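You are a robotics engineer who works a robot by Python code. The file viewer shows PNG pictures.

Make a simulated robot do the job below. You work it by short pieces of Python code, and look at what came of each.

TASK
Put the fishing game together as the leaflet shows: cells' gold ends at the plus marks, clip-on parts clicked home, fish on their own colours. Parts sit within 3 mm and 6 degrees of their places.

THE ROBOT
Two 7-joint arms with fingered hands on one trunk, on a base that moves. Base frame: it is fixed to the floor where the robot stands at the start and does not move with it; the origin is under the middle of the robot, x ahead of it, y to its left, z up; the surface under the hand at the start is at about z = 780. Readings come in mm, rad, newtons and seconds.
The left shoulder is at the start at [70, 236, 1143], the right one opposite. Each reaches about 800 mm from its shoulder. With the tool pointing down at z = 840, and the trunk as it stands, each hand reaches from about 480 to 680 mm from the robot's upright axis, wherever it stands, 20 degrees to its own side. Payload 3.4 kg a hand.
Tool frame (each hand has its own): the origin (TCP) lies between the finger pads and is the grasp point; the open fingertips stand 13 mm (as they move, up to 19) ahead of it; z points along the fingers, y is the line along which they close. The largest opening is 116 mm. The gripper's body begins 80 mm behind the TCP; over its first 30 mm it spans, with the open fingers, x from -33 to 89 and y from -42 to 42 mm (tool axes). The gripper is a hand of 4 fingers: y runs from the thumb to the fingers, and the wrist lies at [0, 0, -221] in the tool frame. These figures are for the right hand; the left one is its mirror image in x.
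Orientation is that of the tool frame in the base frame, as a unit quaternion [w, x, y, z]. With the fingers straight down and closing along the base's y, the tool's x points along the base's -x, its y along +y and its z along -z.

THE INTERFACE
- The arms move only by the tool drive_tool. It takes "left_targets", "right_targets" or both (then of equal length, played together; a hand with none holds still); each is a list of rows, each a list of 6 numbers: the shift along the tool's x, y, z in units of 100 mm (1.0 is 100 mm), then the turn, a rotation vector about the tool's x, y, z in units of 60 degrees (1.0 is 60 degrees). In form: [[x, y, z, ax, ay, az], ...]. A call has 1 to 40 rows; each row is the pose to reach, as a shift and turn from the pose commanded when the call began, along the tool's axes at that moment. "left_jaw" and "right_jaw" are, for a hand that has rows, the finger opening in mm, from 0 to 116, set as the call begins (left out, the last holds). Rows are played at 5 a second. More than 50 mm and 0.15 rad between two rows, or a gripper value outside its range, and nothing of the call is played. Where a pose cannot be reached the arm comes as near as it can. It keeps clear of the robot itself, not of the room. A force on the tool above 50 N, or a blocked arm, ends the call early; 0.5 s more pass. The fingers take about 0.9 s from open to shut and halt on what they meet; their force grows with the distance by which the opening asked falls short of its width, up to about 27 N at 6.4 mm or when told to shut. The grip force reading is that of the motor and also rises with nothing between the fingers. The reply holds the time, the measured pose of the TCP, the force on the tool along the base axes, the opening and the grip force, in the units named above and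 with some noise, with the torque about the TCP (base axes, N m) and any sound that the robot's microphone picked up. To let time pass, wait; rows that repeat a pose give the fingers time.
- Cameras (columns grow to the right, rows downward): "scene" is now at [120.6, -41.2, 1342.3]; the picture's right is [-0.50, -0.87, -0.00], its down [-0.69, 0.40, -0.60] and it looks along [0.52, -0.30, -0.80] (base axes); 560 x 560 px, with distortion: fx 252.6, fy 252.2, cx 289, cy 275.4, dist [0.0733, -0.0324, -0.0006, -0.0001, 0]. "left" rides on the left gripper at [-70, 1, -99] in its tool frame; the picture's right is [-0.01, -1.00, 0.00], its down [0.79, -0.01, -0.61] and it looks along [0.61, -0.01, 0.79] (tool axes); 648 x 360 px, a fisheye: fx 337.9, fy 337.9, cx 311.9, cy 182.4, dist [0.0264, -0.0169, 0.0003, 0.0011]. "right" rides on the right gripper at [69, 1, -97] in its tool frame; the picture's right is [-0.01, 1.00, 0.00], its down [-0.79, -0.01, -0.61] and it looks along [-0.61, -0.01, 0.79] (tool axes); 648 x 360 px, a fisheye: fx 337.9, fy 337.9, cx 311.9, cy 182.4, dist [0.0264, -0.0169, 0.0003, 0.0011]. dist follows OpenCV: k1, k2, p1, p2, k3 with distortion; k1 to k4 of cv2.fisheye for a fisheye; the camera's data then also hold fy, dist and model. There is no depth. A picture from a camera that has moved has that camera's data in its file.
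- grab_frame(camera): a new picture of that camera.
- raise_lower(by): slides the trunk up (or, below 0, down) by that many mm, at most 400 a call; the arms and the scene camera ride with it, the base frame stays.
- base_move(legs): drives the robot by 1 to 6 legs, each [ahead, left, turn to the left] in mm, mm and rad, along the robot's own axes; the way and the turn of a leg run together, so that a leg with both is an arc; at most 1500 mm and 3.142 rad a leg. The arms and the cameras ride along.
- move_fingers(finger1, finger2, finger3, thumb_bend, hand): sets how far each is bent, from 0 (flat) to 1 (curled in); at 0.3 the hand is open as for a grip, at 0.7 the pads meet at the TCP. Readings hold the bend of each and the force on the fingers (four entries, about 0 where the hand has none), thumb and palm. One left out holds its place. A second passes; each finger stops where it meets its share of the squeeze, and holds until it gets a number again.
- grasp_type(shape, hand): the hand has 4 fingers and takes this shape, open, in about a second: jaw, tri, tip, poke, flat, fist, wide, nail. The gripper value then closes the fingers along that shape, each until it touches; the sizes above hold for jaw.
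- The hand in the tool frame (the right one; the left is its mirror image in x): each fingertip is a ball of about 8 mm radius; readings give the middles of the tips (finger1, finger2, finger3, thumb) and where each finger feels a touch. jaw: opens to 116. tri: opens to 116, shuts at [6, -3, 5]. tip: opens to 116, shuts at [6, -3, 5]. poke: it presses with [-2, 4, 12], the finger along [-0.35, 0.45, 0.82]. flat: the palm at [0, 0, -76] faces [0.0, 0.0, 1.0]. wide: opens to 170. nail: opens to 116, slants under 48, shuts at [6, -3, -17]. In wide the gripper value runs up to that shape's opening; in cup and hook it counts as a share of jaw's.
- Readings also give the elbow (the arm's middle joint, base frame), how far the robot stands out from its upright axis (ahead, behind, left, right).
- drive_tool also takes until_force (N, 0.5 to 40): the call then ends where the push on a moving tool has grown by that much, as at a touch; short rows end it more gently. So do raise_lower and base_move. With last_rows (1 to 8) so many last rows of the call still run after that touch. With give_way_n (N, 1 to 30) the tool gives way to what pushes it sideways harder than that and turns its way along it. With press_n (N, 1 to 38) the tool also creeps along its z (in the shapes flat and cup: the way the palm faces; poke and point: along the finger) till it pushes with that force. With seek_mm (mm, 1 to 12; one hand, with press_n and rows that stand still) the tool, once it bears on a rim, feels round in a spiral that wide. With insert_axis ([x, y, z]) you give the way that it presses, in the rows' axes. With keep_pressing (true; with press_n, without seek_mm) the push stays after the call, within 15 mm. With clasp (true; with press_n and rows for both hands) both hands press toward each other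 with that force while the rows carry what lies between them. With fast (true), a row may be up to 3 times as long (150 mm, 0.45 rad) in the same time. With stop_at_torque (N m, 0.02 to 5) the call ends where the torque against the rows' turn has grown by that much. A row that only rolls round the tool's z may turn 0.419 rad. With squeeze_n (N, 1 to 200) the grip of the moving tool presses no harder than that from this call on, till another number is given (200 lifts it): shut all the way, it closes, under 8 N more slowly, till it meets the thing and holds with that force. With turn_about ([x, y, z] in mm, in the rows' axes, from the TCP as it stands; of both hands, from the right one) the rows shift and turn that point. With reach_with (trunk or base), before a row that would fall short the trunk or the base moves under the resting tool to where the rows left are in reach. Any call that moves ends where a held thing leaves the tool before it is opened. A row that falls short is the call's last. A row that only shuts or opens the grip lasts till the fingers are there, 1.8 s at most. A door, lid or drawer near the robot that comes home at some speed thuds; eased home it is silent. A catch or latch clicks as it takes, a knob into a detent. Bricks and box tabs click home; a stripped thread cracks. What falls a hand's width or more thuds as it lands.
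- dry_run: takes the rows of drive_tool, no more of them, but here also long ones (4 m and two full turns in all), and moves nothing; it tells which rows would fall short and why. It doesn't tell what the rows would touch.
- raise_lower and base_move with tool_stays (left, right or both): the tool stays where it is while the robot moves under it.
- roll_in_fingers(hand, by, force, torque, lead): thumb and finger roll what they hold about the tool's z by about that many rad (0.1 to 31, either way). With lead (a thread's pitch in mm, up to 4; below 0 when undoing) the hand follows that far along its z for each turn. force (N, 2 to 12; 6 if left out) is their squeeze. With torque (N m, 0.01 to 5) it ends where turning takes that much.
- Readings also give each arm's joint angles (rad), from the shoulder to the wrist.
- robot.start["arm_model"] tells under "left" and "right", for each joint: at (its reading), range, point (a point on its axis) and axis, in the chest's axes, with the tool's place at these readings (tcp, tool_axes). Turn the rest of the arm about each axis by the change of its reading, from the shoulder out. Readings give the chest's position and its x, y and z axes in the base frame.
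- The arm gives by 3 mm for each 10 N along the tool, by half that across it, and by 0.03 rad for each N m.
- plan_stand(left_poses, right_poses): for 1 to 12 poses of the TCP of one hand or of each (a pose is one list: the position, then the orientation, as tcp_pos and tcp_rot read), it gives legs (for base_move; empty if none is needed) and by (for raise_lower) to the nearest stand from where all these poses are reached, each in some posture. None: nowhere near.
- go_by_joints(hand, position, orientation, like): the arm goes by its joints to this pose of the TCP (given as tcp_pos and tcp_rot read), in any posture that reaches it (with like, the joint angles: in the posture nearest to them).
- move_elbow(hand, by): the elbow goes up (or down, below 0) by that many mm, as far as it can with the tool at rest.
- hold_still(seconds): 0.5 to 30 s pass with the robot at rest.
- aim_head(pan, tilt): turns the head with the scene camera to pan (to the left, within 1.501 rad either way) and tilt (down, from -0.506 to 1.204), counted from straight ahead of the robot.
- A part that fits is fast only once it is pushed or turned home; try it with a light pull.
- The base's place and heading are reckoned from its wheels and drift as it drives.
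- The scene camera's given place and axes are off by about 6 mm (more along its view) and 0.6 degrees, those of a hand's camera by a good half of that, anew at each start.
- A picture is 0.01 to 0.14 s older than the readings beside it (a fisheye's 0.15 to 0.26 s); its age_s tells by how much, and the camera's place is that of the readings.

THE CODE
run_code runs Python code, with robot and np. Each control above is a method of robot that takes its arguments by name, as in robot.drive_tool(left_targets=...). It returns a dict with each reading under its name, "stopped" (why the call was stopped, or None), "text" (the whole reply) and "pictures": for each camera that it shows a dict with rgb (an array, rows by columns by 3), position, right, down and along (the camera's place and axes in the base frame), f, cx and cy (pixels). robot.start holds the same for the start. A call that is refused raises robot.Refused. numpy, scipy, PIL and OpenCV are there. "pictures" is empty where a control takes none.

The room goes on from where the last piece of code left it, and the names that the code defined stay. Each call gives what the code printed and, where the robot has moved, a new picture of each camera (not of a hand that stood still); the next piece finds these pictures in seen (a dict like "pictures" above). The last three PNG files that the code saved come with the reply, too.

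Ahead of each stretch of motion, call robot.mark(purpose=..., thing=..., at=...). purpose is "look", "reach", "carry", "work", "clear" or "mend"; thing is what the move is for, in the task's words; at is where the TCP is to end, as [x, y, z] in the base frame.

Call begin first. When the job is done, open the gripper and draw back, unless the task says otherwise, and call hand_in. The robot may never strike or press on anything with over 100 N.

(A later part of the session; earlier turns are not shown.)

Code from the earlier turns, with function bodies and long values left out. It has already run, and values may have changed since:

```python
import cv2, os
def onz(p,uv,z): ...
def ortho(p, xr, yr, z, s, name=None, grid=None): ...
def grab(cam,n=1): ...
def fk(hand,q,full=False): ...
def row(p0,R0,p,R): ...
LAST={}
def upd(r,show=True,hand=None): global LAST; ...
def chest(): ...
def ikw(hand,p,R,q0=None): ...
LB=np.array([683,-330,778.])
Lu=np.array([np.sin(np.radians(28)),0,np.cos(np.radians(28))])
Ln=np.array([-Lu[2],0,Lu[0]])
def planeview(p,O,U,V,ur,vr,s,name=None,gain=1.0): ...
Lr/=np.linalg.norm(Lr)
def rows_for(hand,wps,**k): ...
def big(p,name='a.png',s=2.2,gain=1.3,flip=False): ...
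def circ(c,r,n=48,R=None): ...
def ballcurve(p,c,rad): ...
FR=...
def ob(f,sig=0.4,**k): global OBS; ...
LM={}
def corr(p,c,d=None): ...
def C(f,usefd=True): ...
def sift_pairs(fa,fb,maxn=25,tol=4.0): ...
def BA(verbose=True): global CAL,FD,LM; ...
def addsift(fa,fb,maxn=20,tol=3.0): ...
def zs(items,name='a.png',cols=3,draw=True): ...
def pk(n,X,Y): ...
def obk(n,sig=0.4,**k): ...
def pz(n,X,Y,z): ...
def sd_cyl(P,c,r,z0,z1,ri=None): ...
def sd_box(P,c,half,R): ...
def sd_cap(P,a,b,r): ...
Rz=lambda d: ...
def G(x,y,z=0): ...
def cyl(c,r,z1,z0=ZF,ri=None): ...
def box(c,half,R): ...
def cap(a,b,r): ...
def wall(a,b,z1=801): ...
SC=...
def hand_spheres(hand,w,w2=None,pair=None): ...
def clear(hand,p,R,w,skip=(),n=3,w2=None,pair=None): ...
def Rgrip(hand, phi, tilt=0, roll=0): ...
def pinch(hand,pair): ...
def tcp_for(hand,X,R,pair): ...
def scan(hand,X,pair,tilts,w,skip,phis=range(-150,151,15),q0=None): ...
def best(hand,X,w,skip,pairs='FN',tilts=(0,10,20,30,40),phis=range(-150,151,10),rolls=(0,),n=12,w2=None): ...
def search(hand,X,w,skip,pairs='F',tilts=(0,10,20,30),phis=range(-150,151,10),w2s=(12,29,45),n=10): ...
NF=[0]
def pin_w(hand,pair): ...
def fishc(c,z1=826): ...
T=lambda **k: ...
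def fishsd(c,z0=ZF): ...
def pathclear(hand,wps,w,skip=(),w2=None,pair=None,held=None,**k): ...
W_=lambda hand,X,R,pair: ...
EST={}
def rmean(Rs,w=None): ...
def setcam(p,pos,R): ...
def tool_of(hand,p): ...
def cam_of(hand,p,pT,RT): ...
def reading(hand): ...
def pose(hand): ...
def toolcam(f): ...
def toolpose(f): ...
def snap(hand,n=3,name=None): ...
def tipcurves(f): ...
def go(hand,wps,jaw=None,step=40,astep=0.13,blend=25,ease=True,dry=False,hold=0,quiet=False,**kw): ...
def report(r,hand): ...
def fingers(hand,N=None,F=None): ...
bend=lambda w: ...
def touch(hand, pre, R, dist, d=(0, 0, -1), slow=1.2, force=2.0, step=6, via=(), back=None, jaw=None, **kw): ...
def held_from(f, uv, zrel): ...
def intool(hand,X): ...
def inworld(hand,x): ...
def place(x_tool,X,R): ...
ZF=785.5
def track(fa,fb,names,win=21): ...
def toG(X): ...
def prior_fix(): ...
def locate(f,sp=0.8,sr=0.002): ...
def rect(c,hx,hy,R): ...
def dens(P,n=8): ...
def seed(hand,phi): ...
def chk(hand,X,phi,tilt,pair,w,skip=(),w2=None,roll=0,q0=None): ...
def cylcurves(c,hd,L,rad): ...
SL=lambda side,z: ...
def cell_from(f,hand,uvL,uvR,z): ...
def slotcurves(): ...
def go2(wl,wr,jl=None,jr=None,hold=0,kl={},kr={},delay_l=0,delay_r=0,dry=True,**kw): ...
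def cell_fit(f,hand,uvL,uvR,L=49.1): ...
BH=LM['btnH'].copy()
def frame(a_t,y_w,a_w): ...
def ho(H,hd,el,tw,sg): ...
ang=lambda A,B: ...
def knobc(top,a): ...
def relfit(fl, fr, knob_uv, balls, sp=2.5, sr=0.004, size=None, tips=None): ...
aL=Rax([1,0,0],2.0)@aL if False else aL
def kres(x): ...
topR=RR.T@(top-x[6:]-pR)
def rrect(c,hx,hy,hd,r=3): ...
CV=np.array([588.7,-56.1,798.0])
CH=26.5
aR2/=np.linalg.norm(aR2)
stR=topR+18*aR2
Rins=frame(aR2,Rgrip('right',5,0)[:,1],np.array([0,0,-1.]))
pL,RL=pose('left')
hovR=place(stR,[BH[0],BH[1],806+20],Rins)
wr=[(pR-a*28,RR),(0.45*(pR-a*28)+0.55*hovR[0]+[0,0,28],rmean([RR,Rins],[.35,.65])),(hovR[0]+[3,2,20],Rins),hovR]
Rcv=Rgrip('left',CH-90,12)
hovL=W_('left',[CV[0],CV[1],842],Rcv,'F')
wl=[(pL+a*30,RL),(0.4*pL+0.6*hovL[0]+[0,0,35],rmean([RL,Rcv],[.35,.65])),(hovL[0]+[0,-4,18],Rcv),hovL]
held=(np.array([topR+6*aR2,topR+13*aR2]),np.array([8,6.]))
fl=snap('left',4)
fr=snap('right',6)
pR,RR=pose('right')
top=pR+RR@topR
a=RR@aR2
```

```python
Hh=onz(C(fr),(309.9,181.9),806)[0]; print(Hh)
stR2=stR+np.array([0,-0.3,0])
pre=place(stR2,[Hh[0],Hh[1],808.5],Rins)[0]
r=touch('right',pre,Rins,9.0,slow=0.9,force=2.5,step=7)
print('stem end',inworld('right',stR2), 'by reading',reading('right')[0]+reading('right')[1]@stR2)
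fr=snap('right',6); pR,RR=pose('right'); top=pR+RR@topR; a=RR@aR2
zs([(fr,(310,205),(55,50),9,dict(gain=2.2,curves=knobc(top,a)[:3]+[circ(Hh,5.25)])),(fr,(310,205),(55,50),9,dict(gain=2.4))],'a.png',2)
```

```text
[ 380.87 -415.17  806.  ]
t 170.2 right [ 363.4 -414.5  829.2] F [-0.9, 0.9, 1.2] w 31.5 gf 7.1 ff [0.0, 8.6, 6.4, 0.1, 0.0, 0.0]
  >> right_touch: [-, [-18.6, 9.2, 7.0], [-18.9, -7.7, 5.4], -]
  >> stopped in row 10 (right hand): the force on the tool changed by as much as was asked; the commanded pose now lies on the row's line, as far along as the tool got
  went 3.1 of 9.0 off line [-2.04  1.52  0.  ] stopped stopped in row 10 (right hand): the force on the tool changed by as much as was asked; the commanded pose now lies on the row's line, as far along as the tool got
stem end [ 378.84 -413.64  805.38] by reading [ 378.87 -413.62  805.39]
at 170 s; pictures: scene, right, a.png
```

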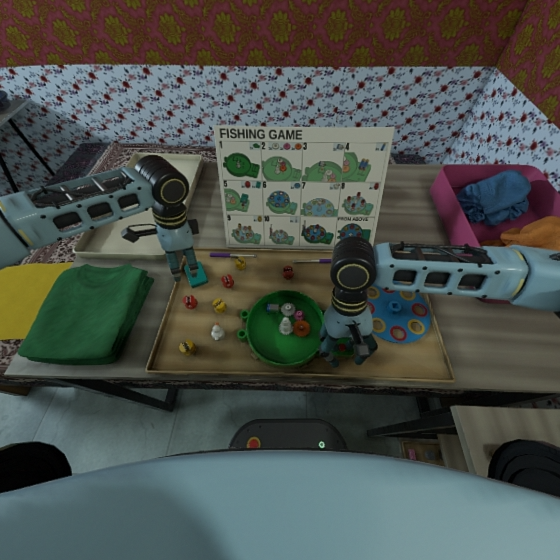

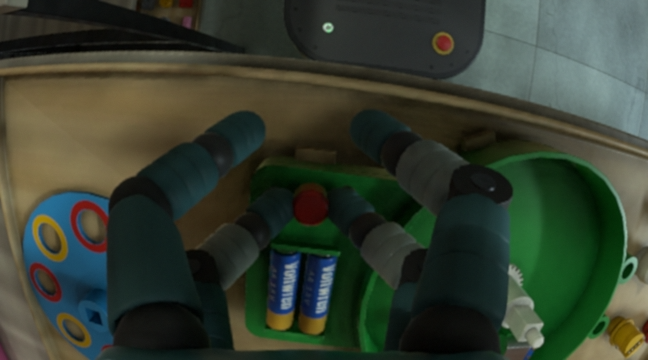

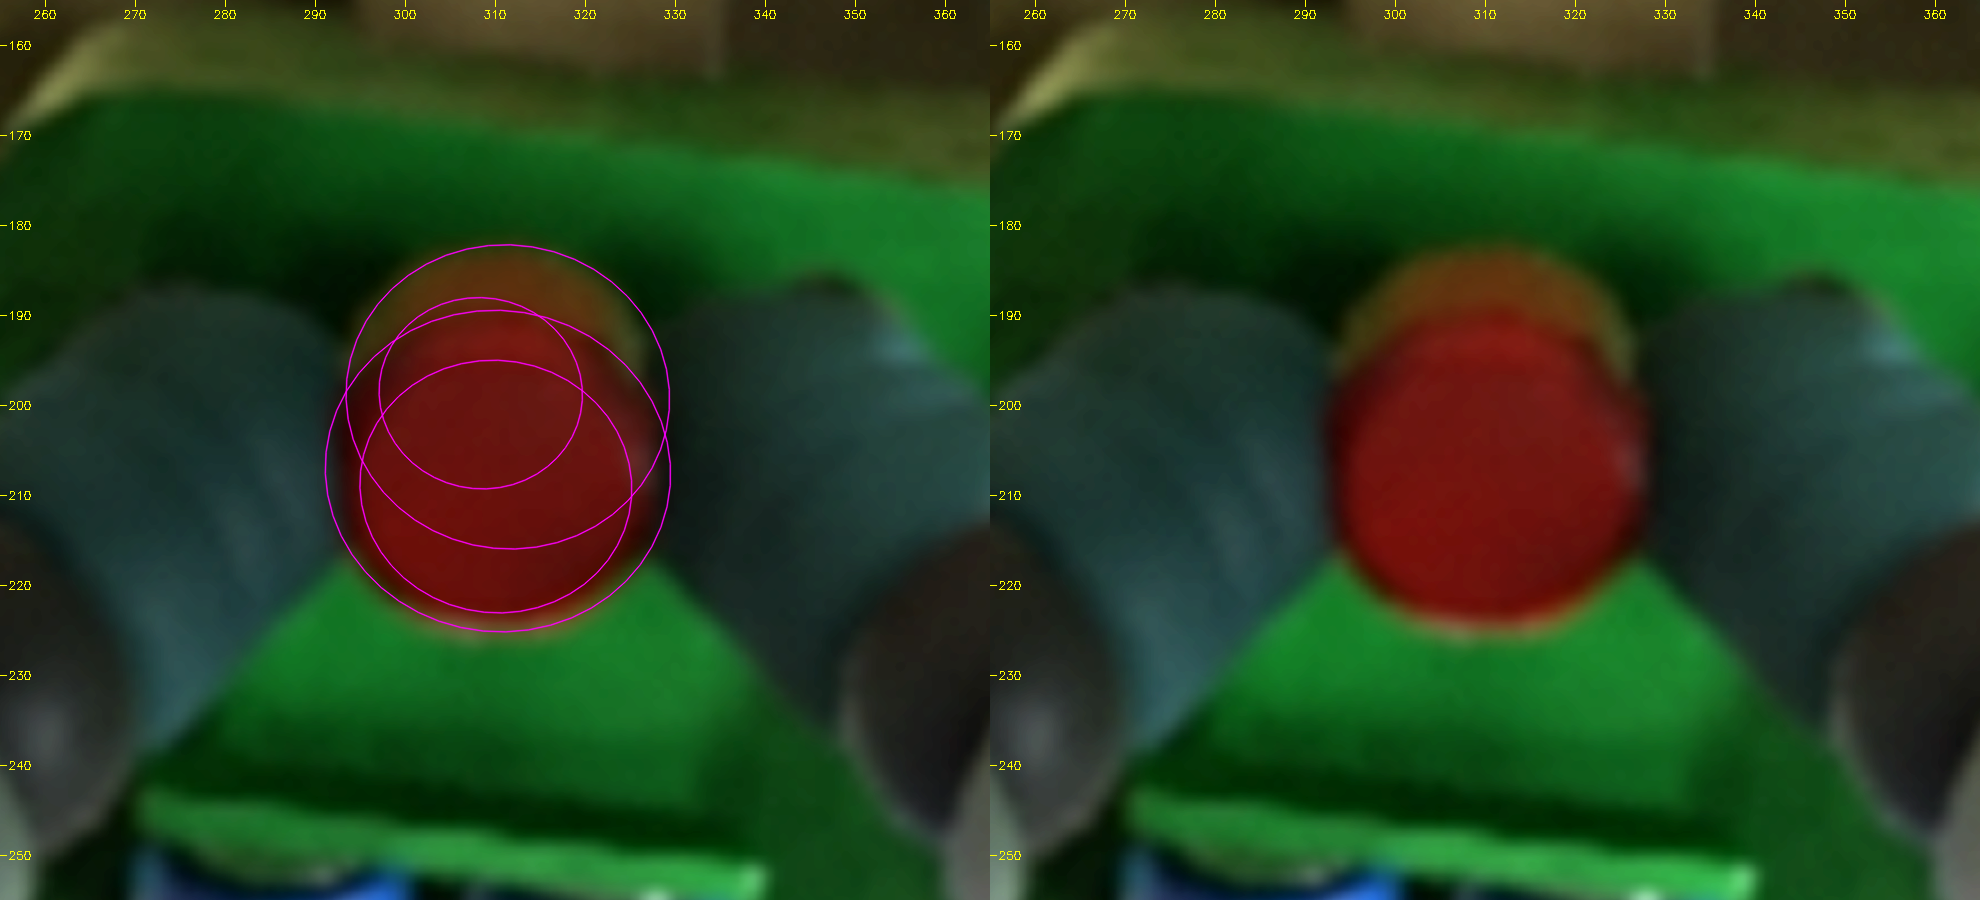

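```python
print(fr)
wa=G(-26.4,-138,811); wb=G(-26.4,-104.5,811); dk=onz(C('r66'),(260,157),806)[0]; 
pts=[wa,wb,G(2.6+25,-129.7,811),G(2.6+25,-113,811)]
its=[]
for f_ in ('r66',fr):
    its+= [(f_,G(-26.4,-121.3,811),(45,22),11,dict(gain=2.0,pts=[wa,wb])),(f_,G(25,-121.3,811),(45,22),11,dict(gain=1.6,pts=pts[2:]))]
its+=[('r66',(298,155),(45,22),11,dict(gain=2.0)),(fr,(298,166),(45,22),11,dict(gain=2.6))]
zs(its,'a.png',2)
```

```text
r67
at 170 s; pictures: a.png
```

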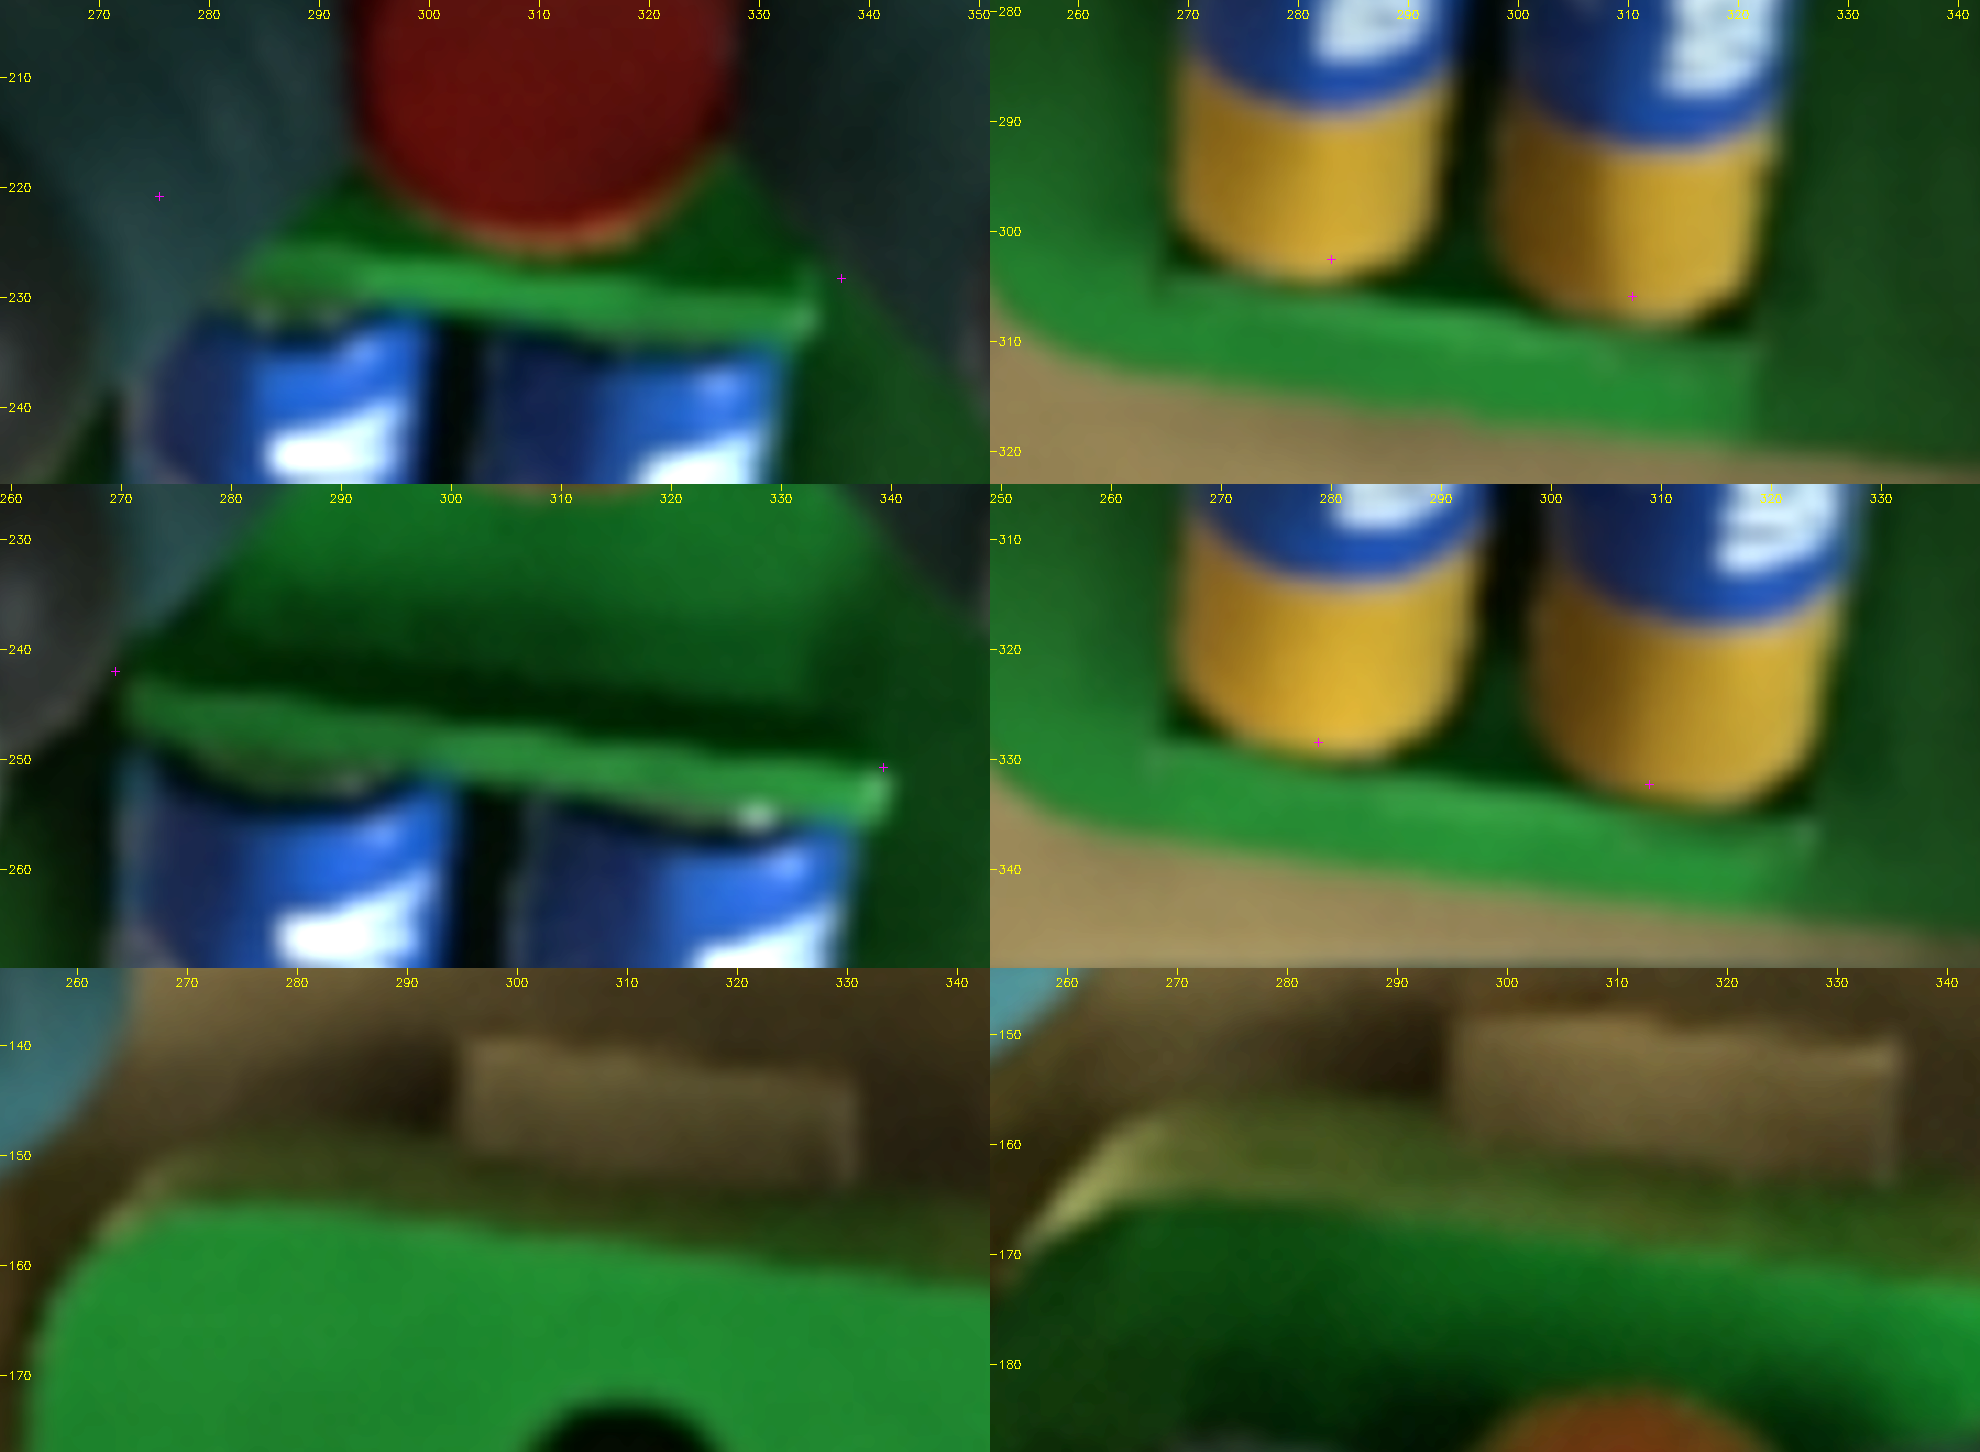

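```python
pairs={'k1':((806,318),(874,790),811),'k2':((1322,113),(1332,582),814.5),'k3':((1660,150),(1718,628),814.5),'k4':((462,1038),(1448,1015),793),'k5':((857,1080),(1903,1043),793)}
for k,(A_,B_,z) in pairs.items():
    LM[k]=pz('a',*A_,z); obk('a',0.5,**{k:B_})
locate('r67',sp=2,sr=0.003)
print('stem end',inworld('right',stR2),'hole',Hh)
def ecc_rel(fa,fb,z,xr,yr,s=3,mask=None):
    A=ortho(C(fa),xr,yr,z,s).astype(np.float32).mean(2); B=ortho(C(fb),xr,yr,z,s).astype(np.float32).mean(2)
    hp=lambda I:cv2.GaussianBlur(I,(0,0),1.5)/(cv2.GaussianBlur(I,(0,0),10)+5)
    W=np.eye(2,3,dtype=np.float32); cc,W=cv2.findTransformECC(hp(A),hp(B),W,cv2.MOTION_TRANSLATION,(3,100,1e-5),None,1)
    return cc,(-W[1,2]/s,-W[0,2]/s)
print(ecc_rel('r66','r67',813.5,(412,465),(-434,-398)))
```

```text
locate r67 [ 1.28 -1.28 -0.33] [-0.03 -0.03 -0.04] res {'k1': [0.5, -0.1], 'k2': [0.3, 0.2], 'k3': [-0.7, -0.1], 'k4': [0.1, -0.9], 'k5': [-0.4, 1.1]}
stem end [ 380.76 -415.4   804.22] hole [ 380.87 -415.17  806.  ]
(0.9864937125156678, (np.float32(-0.077239424), np.float32(0.13084552)))
at 170 s; pictures: none, as the robot has not moved
```

```python
robot.mark(purpose='work',thing='red knob (press home)',at=[float(v) for v in pose('right')[0]+[0,0,8]])
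pR,RR=pose('right')
rows=[[float(v) for v in row(pR,RR,pR+[0,0,z],RR)] for z in (0,0,1.5,6,12,15,15,15)]
r=robot.drive_tool(right_targets=rows,right_jaw=22.0); upd(r,False); report(r,'right'); EST['right']=(pR+[0,0,15],RR)
def snap2(hand,n=5,k=0.1):
    # like snap, but trusts the estimate more than the noisy reading
    p=grab(hand,n); NF[0]+=1; f='%s%d'%(hand[0],NF[0]); a=tool_of(hand,p); b=pose(hand)
    pT=k*a[0]+(1-k)*b[0]; RT=rmean([a[1],b[1]],[0.3,0.7]); EST[hand]=(pT,RT)
    p=cam_of(hand,p,pT,RT); p['tips']=np.array(LAST[hand+'_fingertips']); FR[f]=(hand,p); return f
fr=snap2('right'); print(fr,pin_w('right','F'))
kt_=np.array([Hh[0],Hh[1],818.]); dn=np.array([0,0,-1.])
zs([(fr,(310,205),(55,50),9,dict(gain=2.2,curves=knobc(kt_,dn)[:3],pts=[LM[k] for k in pairs])),(fr,(310,205),(55,50),9,dict(gain=2.4))],'a.png',2)
```

```text
t 172.2 right [ 365.4 -415.9  843.9] F [0.5, -0.9, 0.9] w 16.4 gf 0.0 ff [0.0, 2.5, 2.3, 0.0, 0.0, 0.1]
  >> left_mean force: [-0.06, -0.12, 0.27]
  >> right_mean force: [-0.43, -0.17, 0.02]
  >> right_touch: [-, [-19.1, 8.0, 6.1], [-18.5, -6.7, 6.3], -]
r68 [ 381.48 -415.18  831.81]
at 172 s; pictures: scene, right, a.png
```

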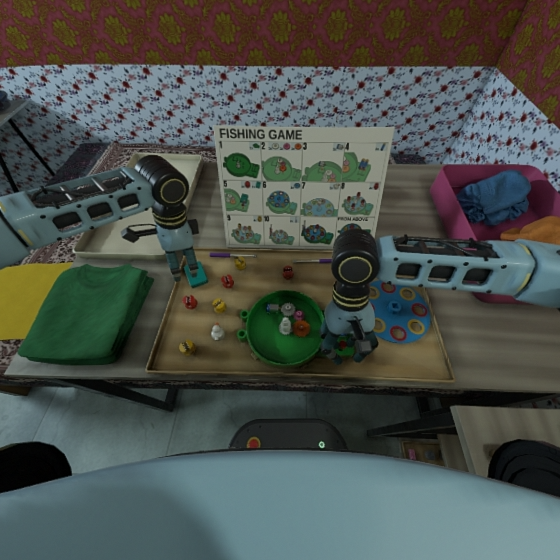

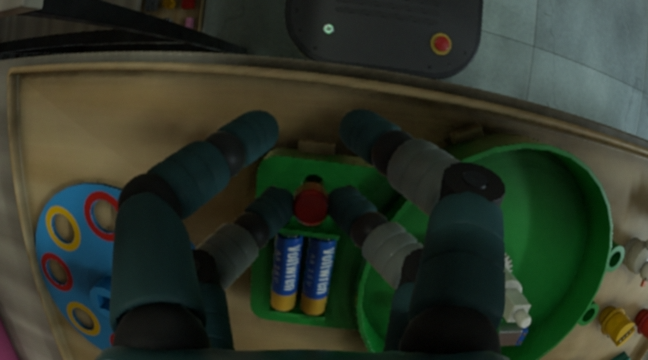

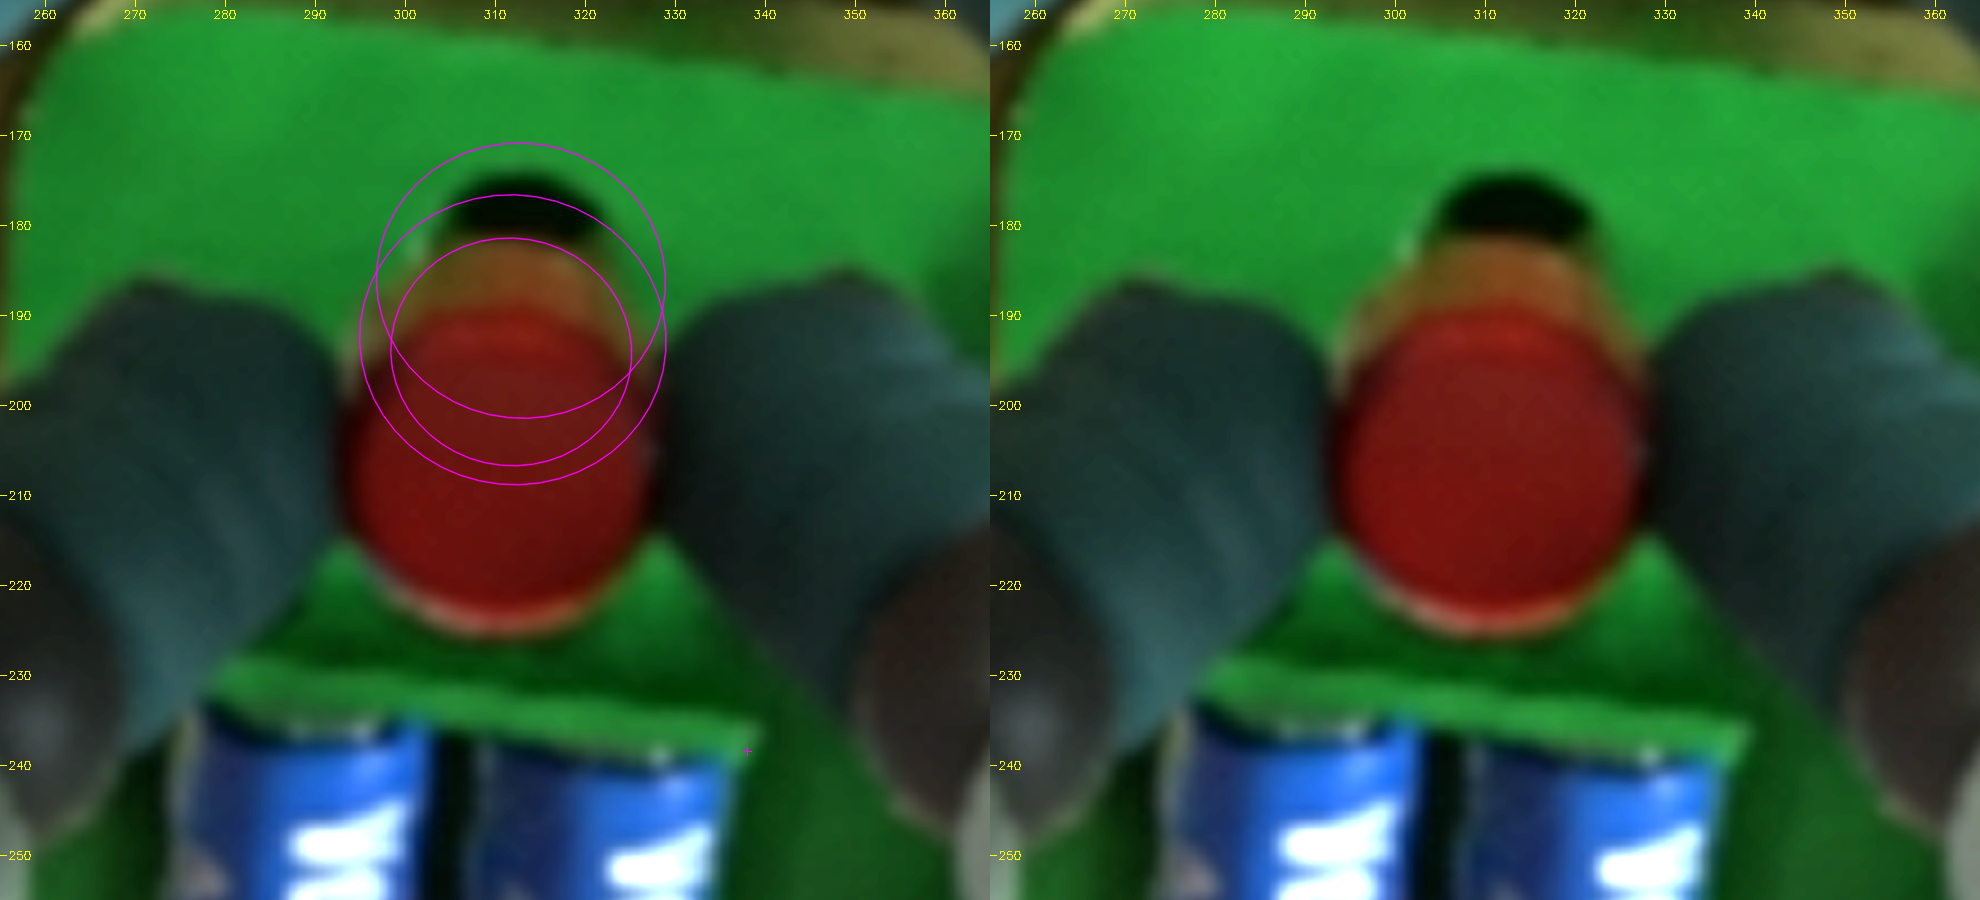

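```python
print(LAST['right_fingertips'],LAST['right_bend'])
Hh2=onz(C(fr),(312.7,184.0),806)[0]; print(Hh2,inworld('right',stR2))
stR3=stR2+np.array([0.15,0.1,0])
robot.mark(purpose='mend',thing='red knob (came up with the fingers)',at=[float(v) for v in place(stR3,[Hh2[0],Hh2[1],804],Rins)[0]])
pre=place(stR3,[Hh2[0],Hh2[1],807.5],Rins)[0]
r=touch('right',pre,Rins,7.0,slow=1.0,force=2.0,step=7)
pR,RR=pose('right'); pR=np.array([pre[0],pre[1],pR[2]]); EST['right']=(pR,Rins)
print('stem end',inworld('right',stR3))
fr=snap2('right'); pR,RR=pose('right'); top=pR+RR@topR; a=RR@aR2
zs([(fr,(310,215),(55,60),8,dict(gain=2.2,curves=knobc(top,a)[:3]+[circ(Hh2,5.25)])),('r67',(310,215),(55,60),8,dict(gain=2.4))],'a.png',2)
print(ecc_rel('r68',fr,813.5,(412,465),(-434,-398)))
```

```text
[[19.4, 18.5, 5.1], [-19.6, 14.9, 6.5], [-19.1, -13.9, 5.6], [19.4, -18.8, 4.9]] [0.62, 0.65, 0.66, 0.62]
[ 379.64 -415.32  806.  ] [ 380.83 -415.34  819.2 ]
t 174.6 right [ 364.5 -415.9  827.2] F [-0.1, 0.5, 0.8] w 16.5 gf 0.0 ff [0.0, 5.4, 4.2, 0.0, 0.0, 0.0]
  >> right_touch: [-, [-19.0, 9.1, 6.8], [-18.5, -8.7, 6.8], -]
  >> stopped in row 8 (right hand): the force on the tool changed by as much as was asked; the commanded pose now lies on the row's line, as far along as the tool got
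  went 4.1 of 7.0 off line [0.14 0.36 0.  ] stopped stopped in row 8 (right hand): the force on the tool changed by as much as was asked; the commanded pose now lies on the row's line, as far along as the tool got
stem end [ 379.64 -415.32  803.42]
(0.9902621552573577, (np.float32(-0.18437548), np.float32(0.11036376)))
at 175 s; pictures: scene, right, a.png
```

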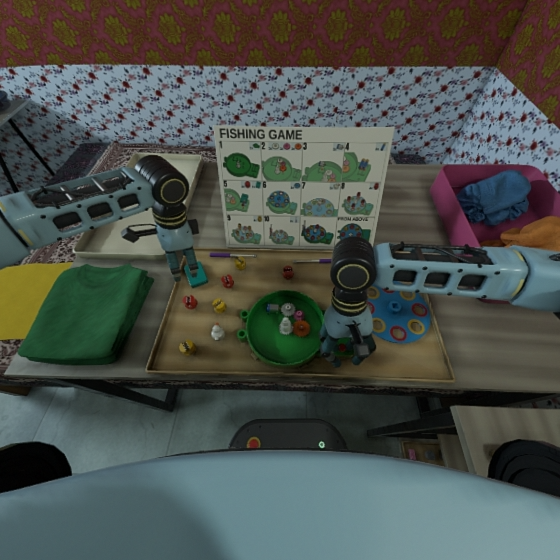

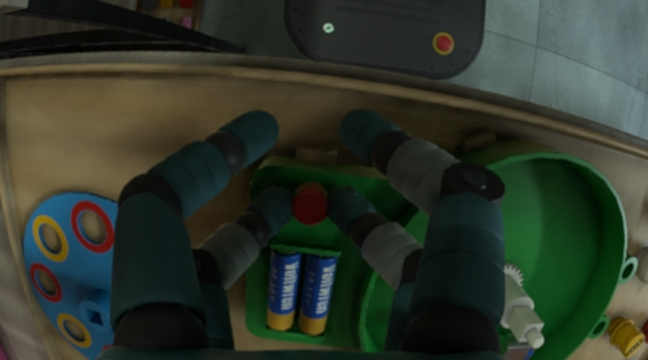

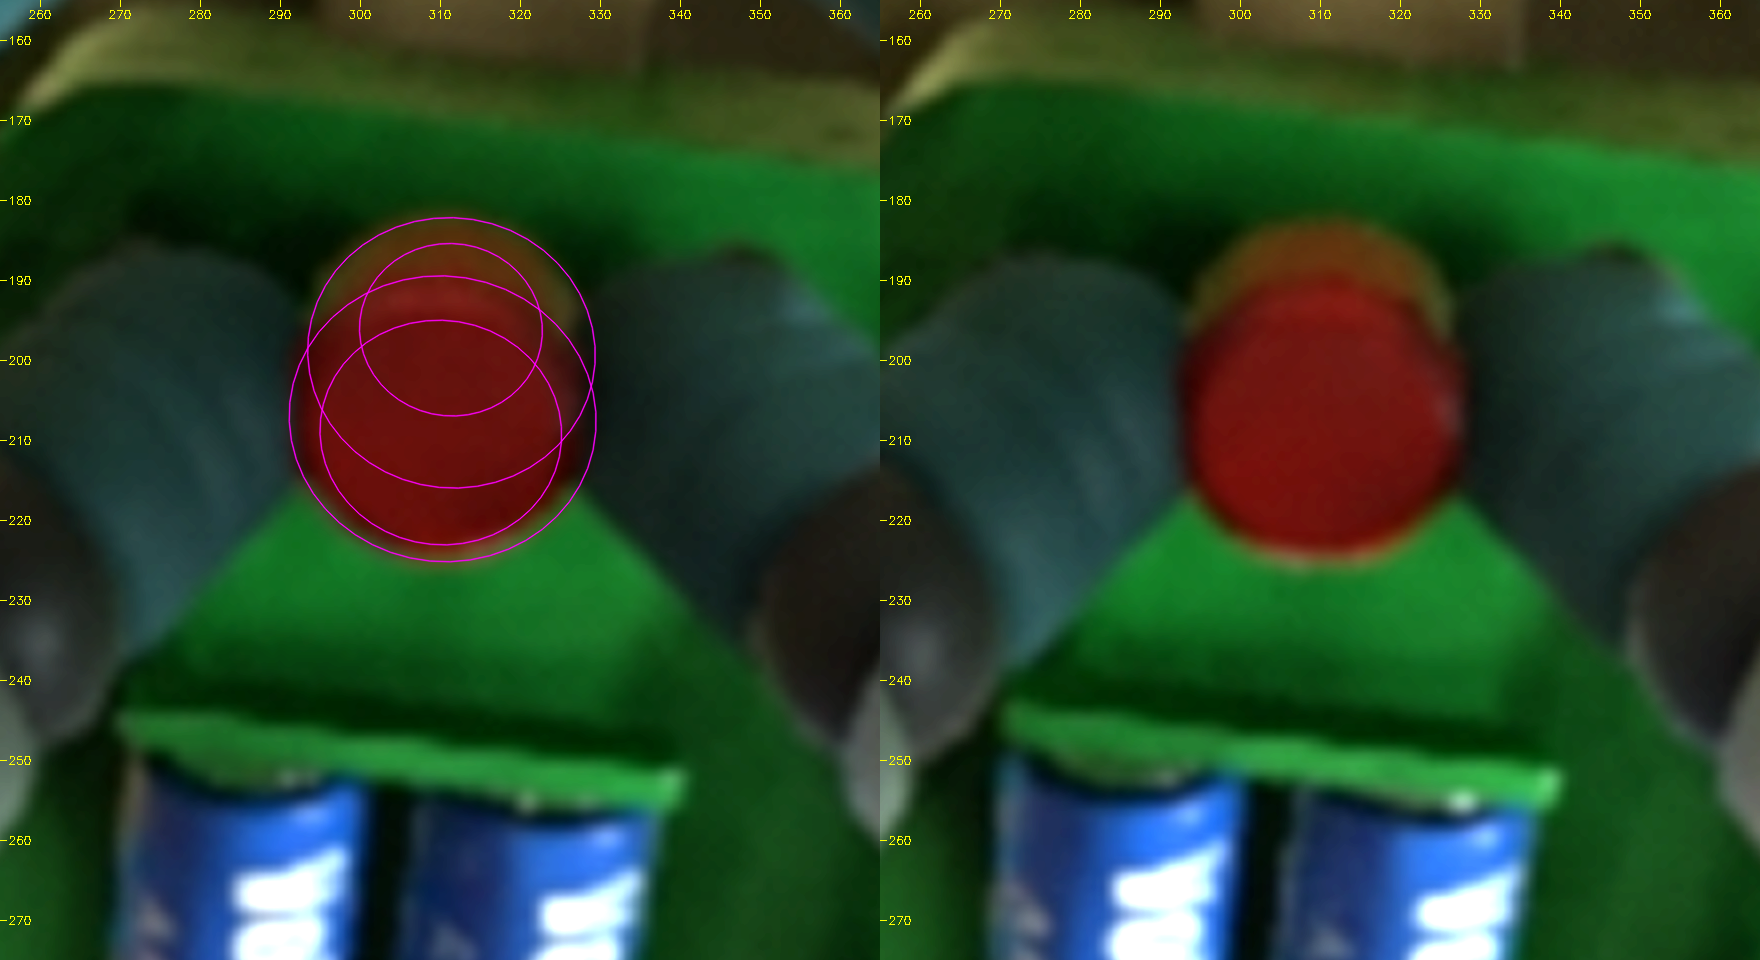

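```python
r=fingers('right',F=0.605)
fr=snap2('right'); print(fr)
kt_=np.array([Hh2[0],Hh2[1],818.])
zs([(fr,(310,205),(45,40),10,dict(gain=2.2,curves=knobc(kt_,dn)[:3])),(fr,(310,205),(45,40),10,dict(gain=2.4))],'a.png',2)
```

```text
t 175.6 right [ 364.3 -416.2  827. ] F [0.6, -0.2, 0.5] w 23.0 gf 0.1 ff [0.0, 0.0, 0.0, 0.0, 0.0, 0.0]
  >> left_mean force: [0.21, 0.46, -0.2]
  >> right_mean force: [0.06, 0.14, 0.16]
  tips [[19.4, 18.5, 5.1], [-19.8, 23.1, 4.9], [-18.6, -22.8, 5.0], [19.4, -18.8, 4.9]] [0.62, 0.6, 0.6, 0.62]
r70
at 176 s; pictures: scene, right, a.png
```

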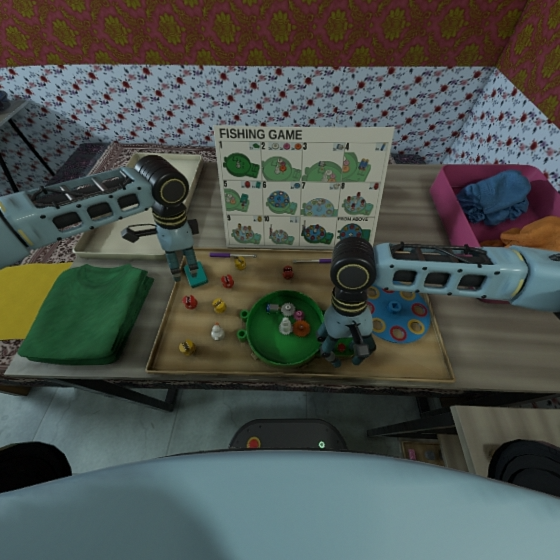

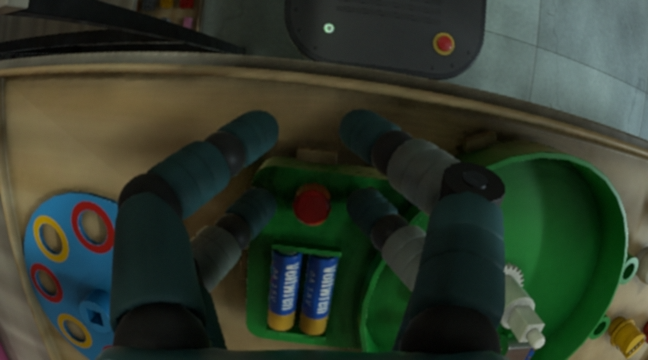

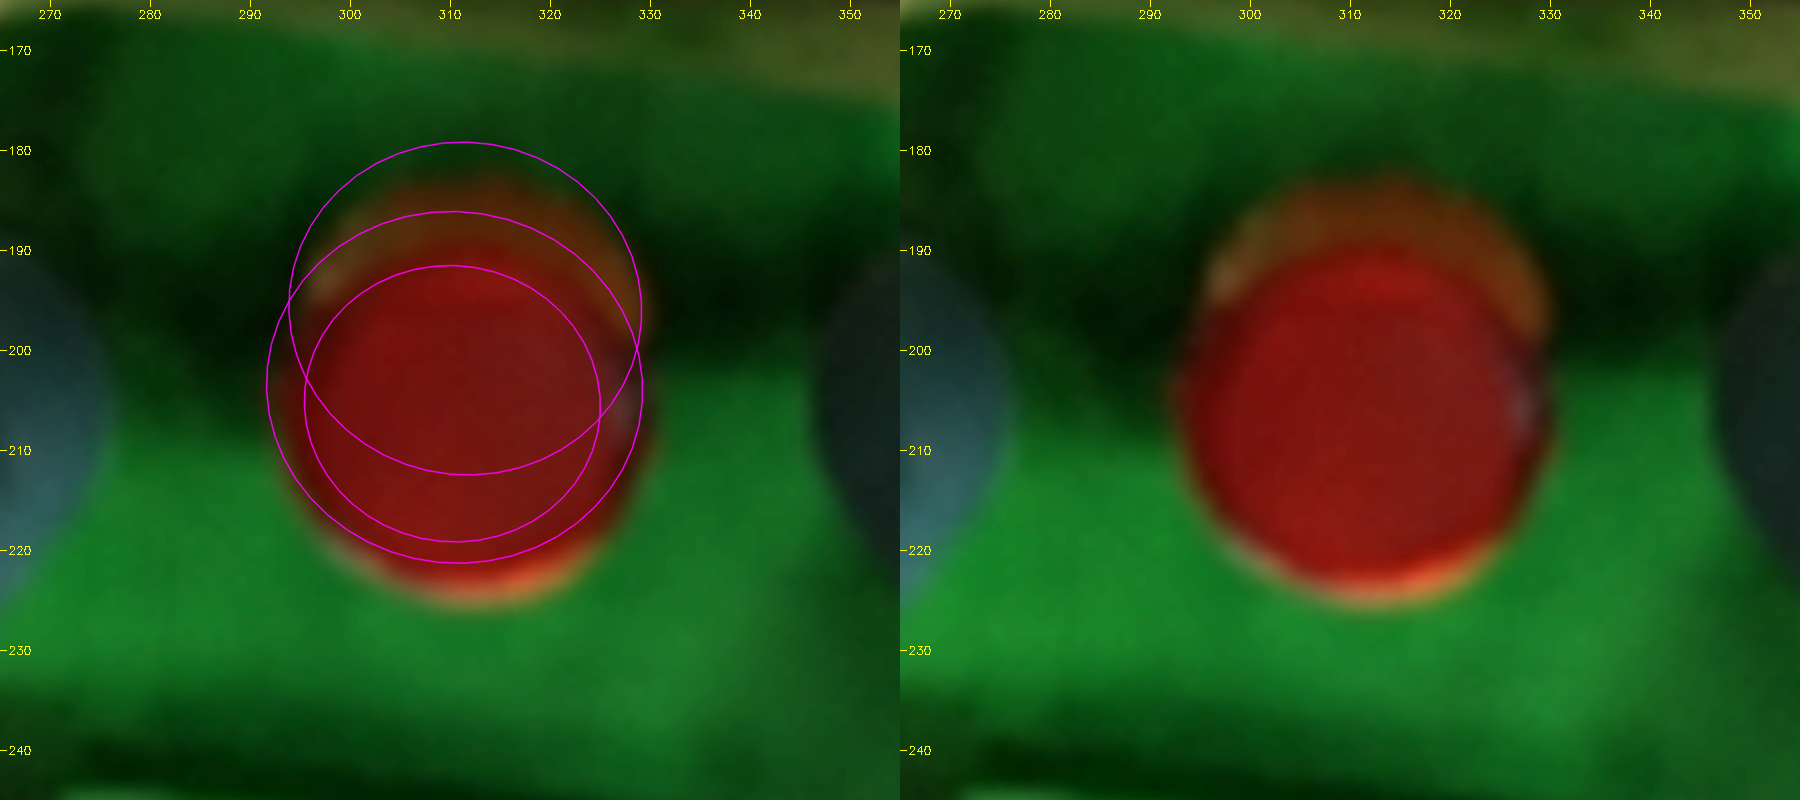

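```python
pR,RR=pose('right')
robot.mark(purpose='work',thing='red knob (press home)',at=[float(v) for v in pR+[0,0,9]])
kc=onz(C(fr),(311.7,207.2),819.6)[0]; print('knob',kc,'pinch',pin_w('right','F'))
Rp_=Rgrip('right',5,19)
up=tcp_for('right',[kc[0],kc[1],832.0],Rp_,'F')
r=go('right',[(up,Rp_)],step=8)
r=touch('right',pose('right')[0],Rp_,11.0,slow=1.0,force=9,jaw=1.0)
print(pin_w('right','F'),r['right_fingertips'])
fr=snap2('right'); print(fr)
zs([(fr,(310,205),(45,40),10,dict(gain=2.2,curves=knobc(kt_,dn)[:3])),(fr,(310,205),(45,40),10,dict(gain=2.4))],'a.png',2)
```

```text
knob [ 379.7  -414.59  819.6 ] pinch [ 380.73 -415.34  815.82]
t 176.8 right [ 362.8 -415.4  844.2] F [0.3, 0.1, 0.1] w 23.0 gf 0.1 ff [0.0, 0.1, 0.1, 0.0, 0.0, 0.1]
  rows 4 err [-0.63  0.61  1.29] [-0.13  0.01 -0.21] q [1.258, 0.768, -1.59, 2.154, 1.569, -1.59, -0.267]
t 179.4 right [ 363.1 -414.8  839.3] F [-0.3, 1.6, 0.6] w 0.0 gf 5.2 ff [0.1, 0.0, 0.1, 0.0, 0.1, 0.0]
  >> heard: snap
  >> stopped in row 11 (right hand): the force on the tool changed by as much as was asked; the commanded pose now lies on the row's line, as far along as the tool got
  went 3.8 of 11.0 off line [-0.22  1.11  0.  ] stopped stopped in row 11 (right hand): the force on the tool changed by as much as was asked; the commanded pose now lies on the row's line, as far along as the tool got
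[ 379.55 -414.22  828.41] [[18.8, 5.7, 5.0], [-18.9, 5.3, 4.9], [-18.8, -6.9, 4.3], [19.2, -4.0, 4.8]]
r71
at 179 s; pictures: scene, right, a.png
```

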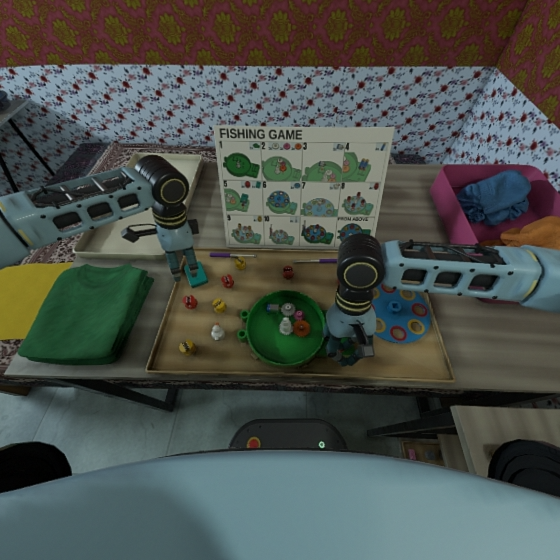

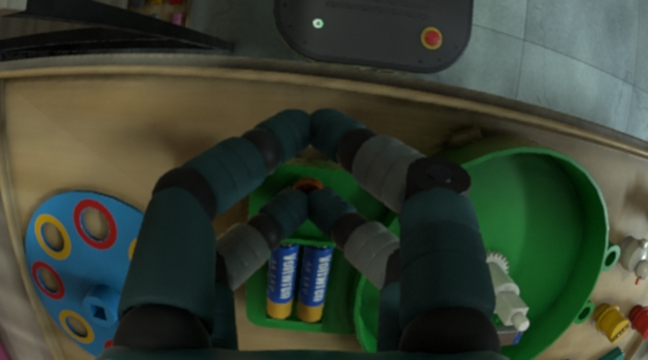

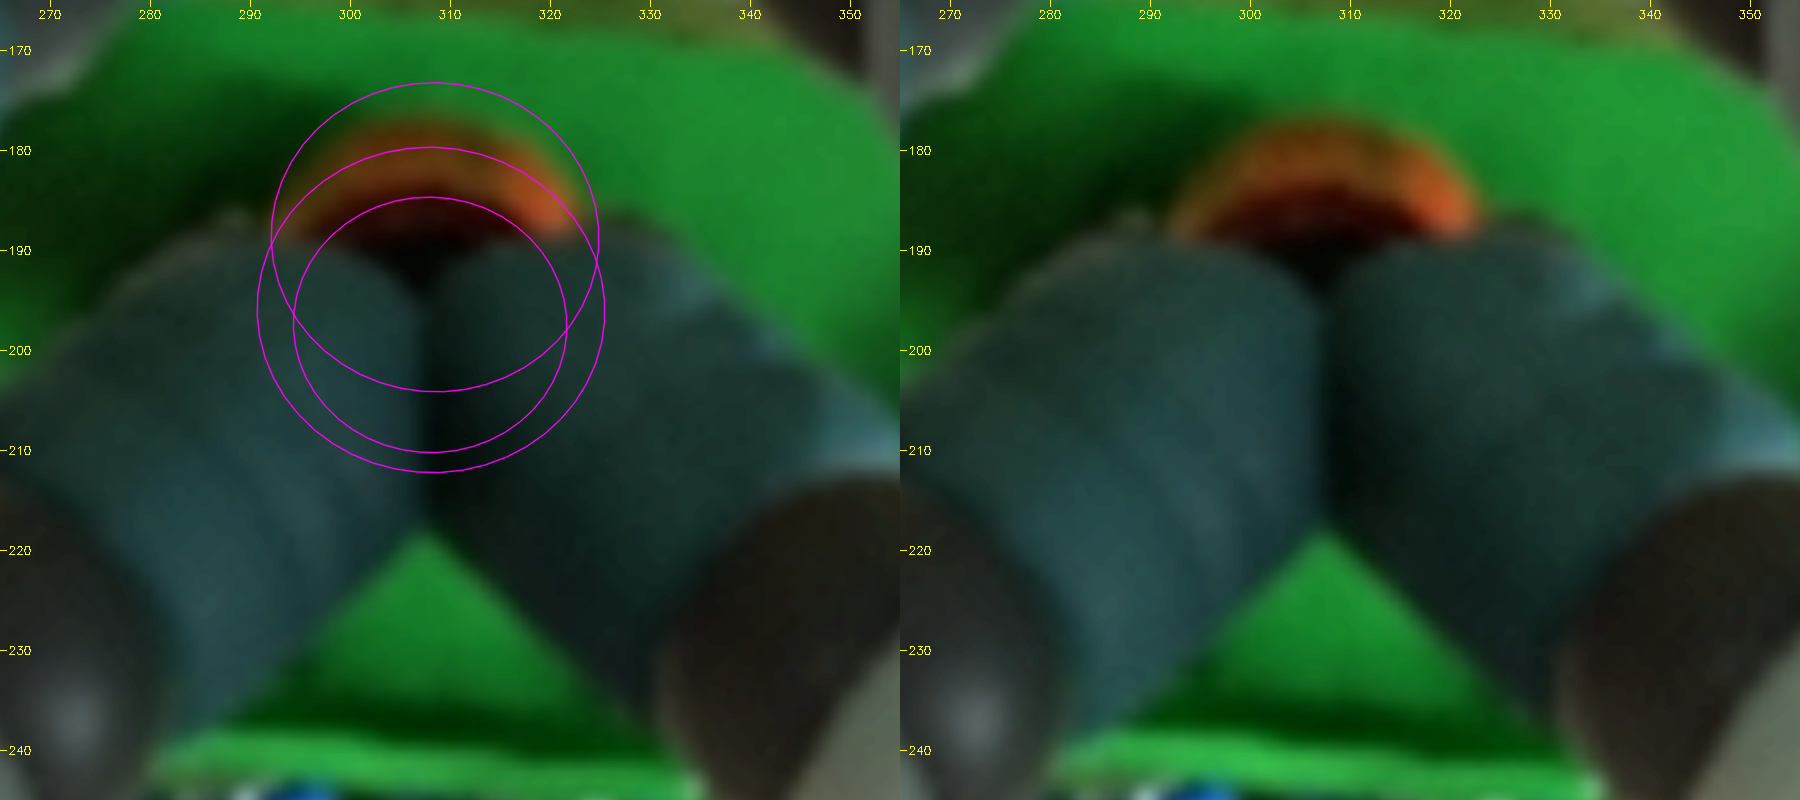

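```python
SC['knob']=cyl(BH[:2],8.1,818)
def armspheres(hand,p,R,w,q0):
    c_,r_,_=hand_spheres(hand,w); P=p+c_@R.T
    q,e,_,m=ikw(hand,p,R,q0); c,A=chest(); T_,RT_,pts,axs=fk(hand,q,True); W=c+pts@A.T
    F_=np.linspace(W[3],W[5],8); return np.r_[P,F_],np.r_[r_,np.full(8,48.)]
def handgap(pl,Rl,wl_,pr,Rr_,wr_):
    A,ra=armspheres('left',pl,Rl,wl_,LAST['left_joint angles']); B,rb=armspheres('right',pr,Rr_,wr_,LAST['right_joint angles'])
    return (np.linalg.norm(A[:,None]-B[None],axis=2)-ra[:,None]-rb[None]).min()
Rcp=Rgrip('left',87.9,12); Lp=W_('left',G(2.6,-121.4,825.5),Rcp,'F'); Lp2=W_('left',G(2.6,-121.4,865),Rcp,'F')
Rd=Rgrip('right',0,16)
for y,z in ((-600,850),(-620,850),(-640,860),(-655,870)):
    w=W_('right',[483,y,z],Rd,'F'); print(y,z,handgap(*Lp,58,*w,40).round(),handgap(*Lp2,58,*w,40).round(),clear('right',*w,40))
f='l65'
cs=[(233.2,122.6),(374.3,122.8),(367.8,202.6),(238.3,201.3)]
Pc=onz(C(f),np.array(cs),798); print(Pc, Pc.mean(0)); 
e1=(Pc[1]-Pc[0]+Pc[2]-Pc[3])/2; e2=(Pc[3]-Pc[0]+Pc[2]-Pc[1])/2; print(np.linalg.norm(e1),np.linalg.norm(e2),np.degrees(np.arctan2(e1[1],e1[0])),np.degrees(np.arctan2(e2[1],e2[0]))+90)
fl=snap2('left'); print(fl)
CV2=Pc.mean(0)
zs([(fl,CV,(100,60),9,dict(gain=1.4,curves=[rrect(CV2,35,21.4,CH,4),rrect([CV2[0],CV2[1],ZF],35,21.4,CH,4)]))],'c.png',1)
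```

```text
-600 850 46.0 59.0 [(33.0, 'dhub', 'tipF'), (46.0, 'wallR', 'tipF'), (49.0, 'disc', 'tipF')]
-620 850 64.0 78.0 [(38.4, 'dhub', 'tipF'), (44.0, 'wallR', 'tipF'), (49.0, 'disc', 'tipF')]
-640 860 80.0 95.0 [(42.7, 'bin', 'proxF'), (57.3, 'wallR', 'tipF'), (57.9, 'dhub', 'tipF')]
-655 870 92.0 104.0 [(28.5, 'bin', 'proxF'), (65.7, 'wallR', 'tipF'), (69.0, 'disc', 'tipF')]
[[546.21 -53.42 798.  ]
 [608.9  -22.37 798.  ]
 [628.74 -62.59 798.  ]
 [564.96 -93.62 798.  ]] [587.2 -58.  798. ]
70.44485402277098 44.60302523899165 26.14371961458231 25.634567297467242
l72
at 179 s; pictures: c.png
```

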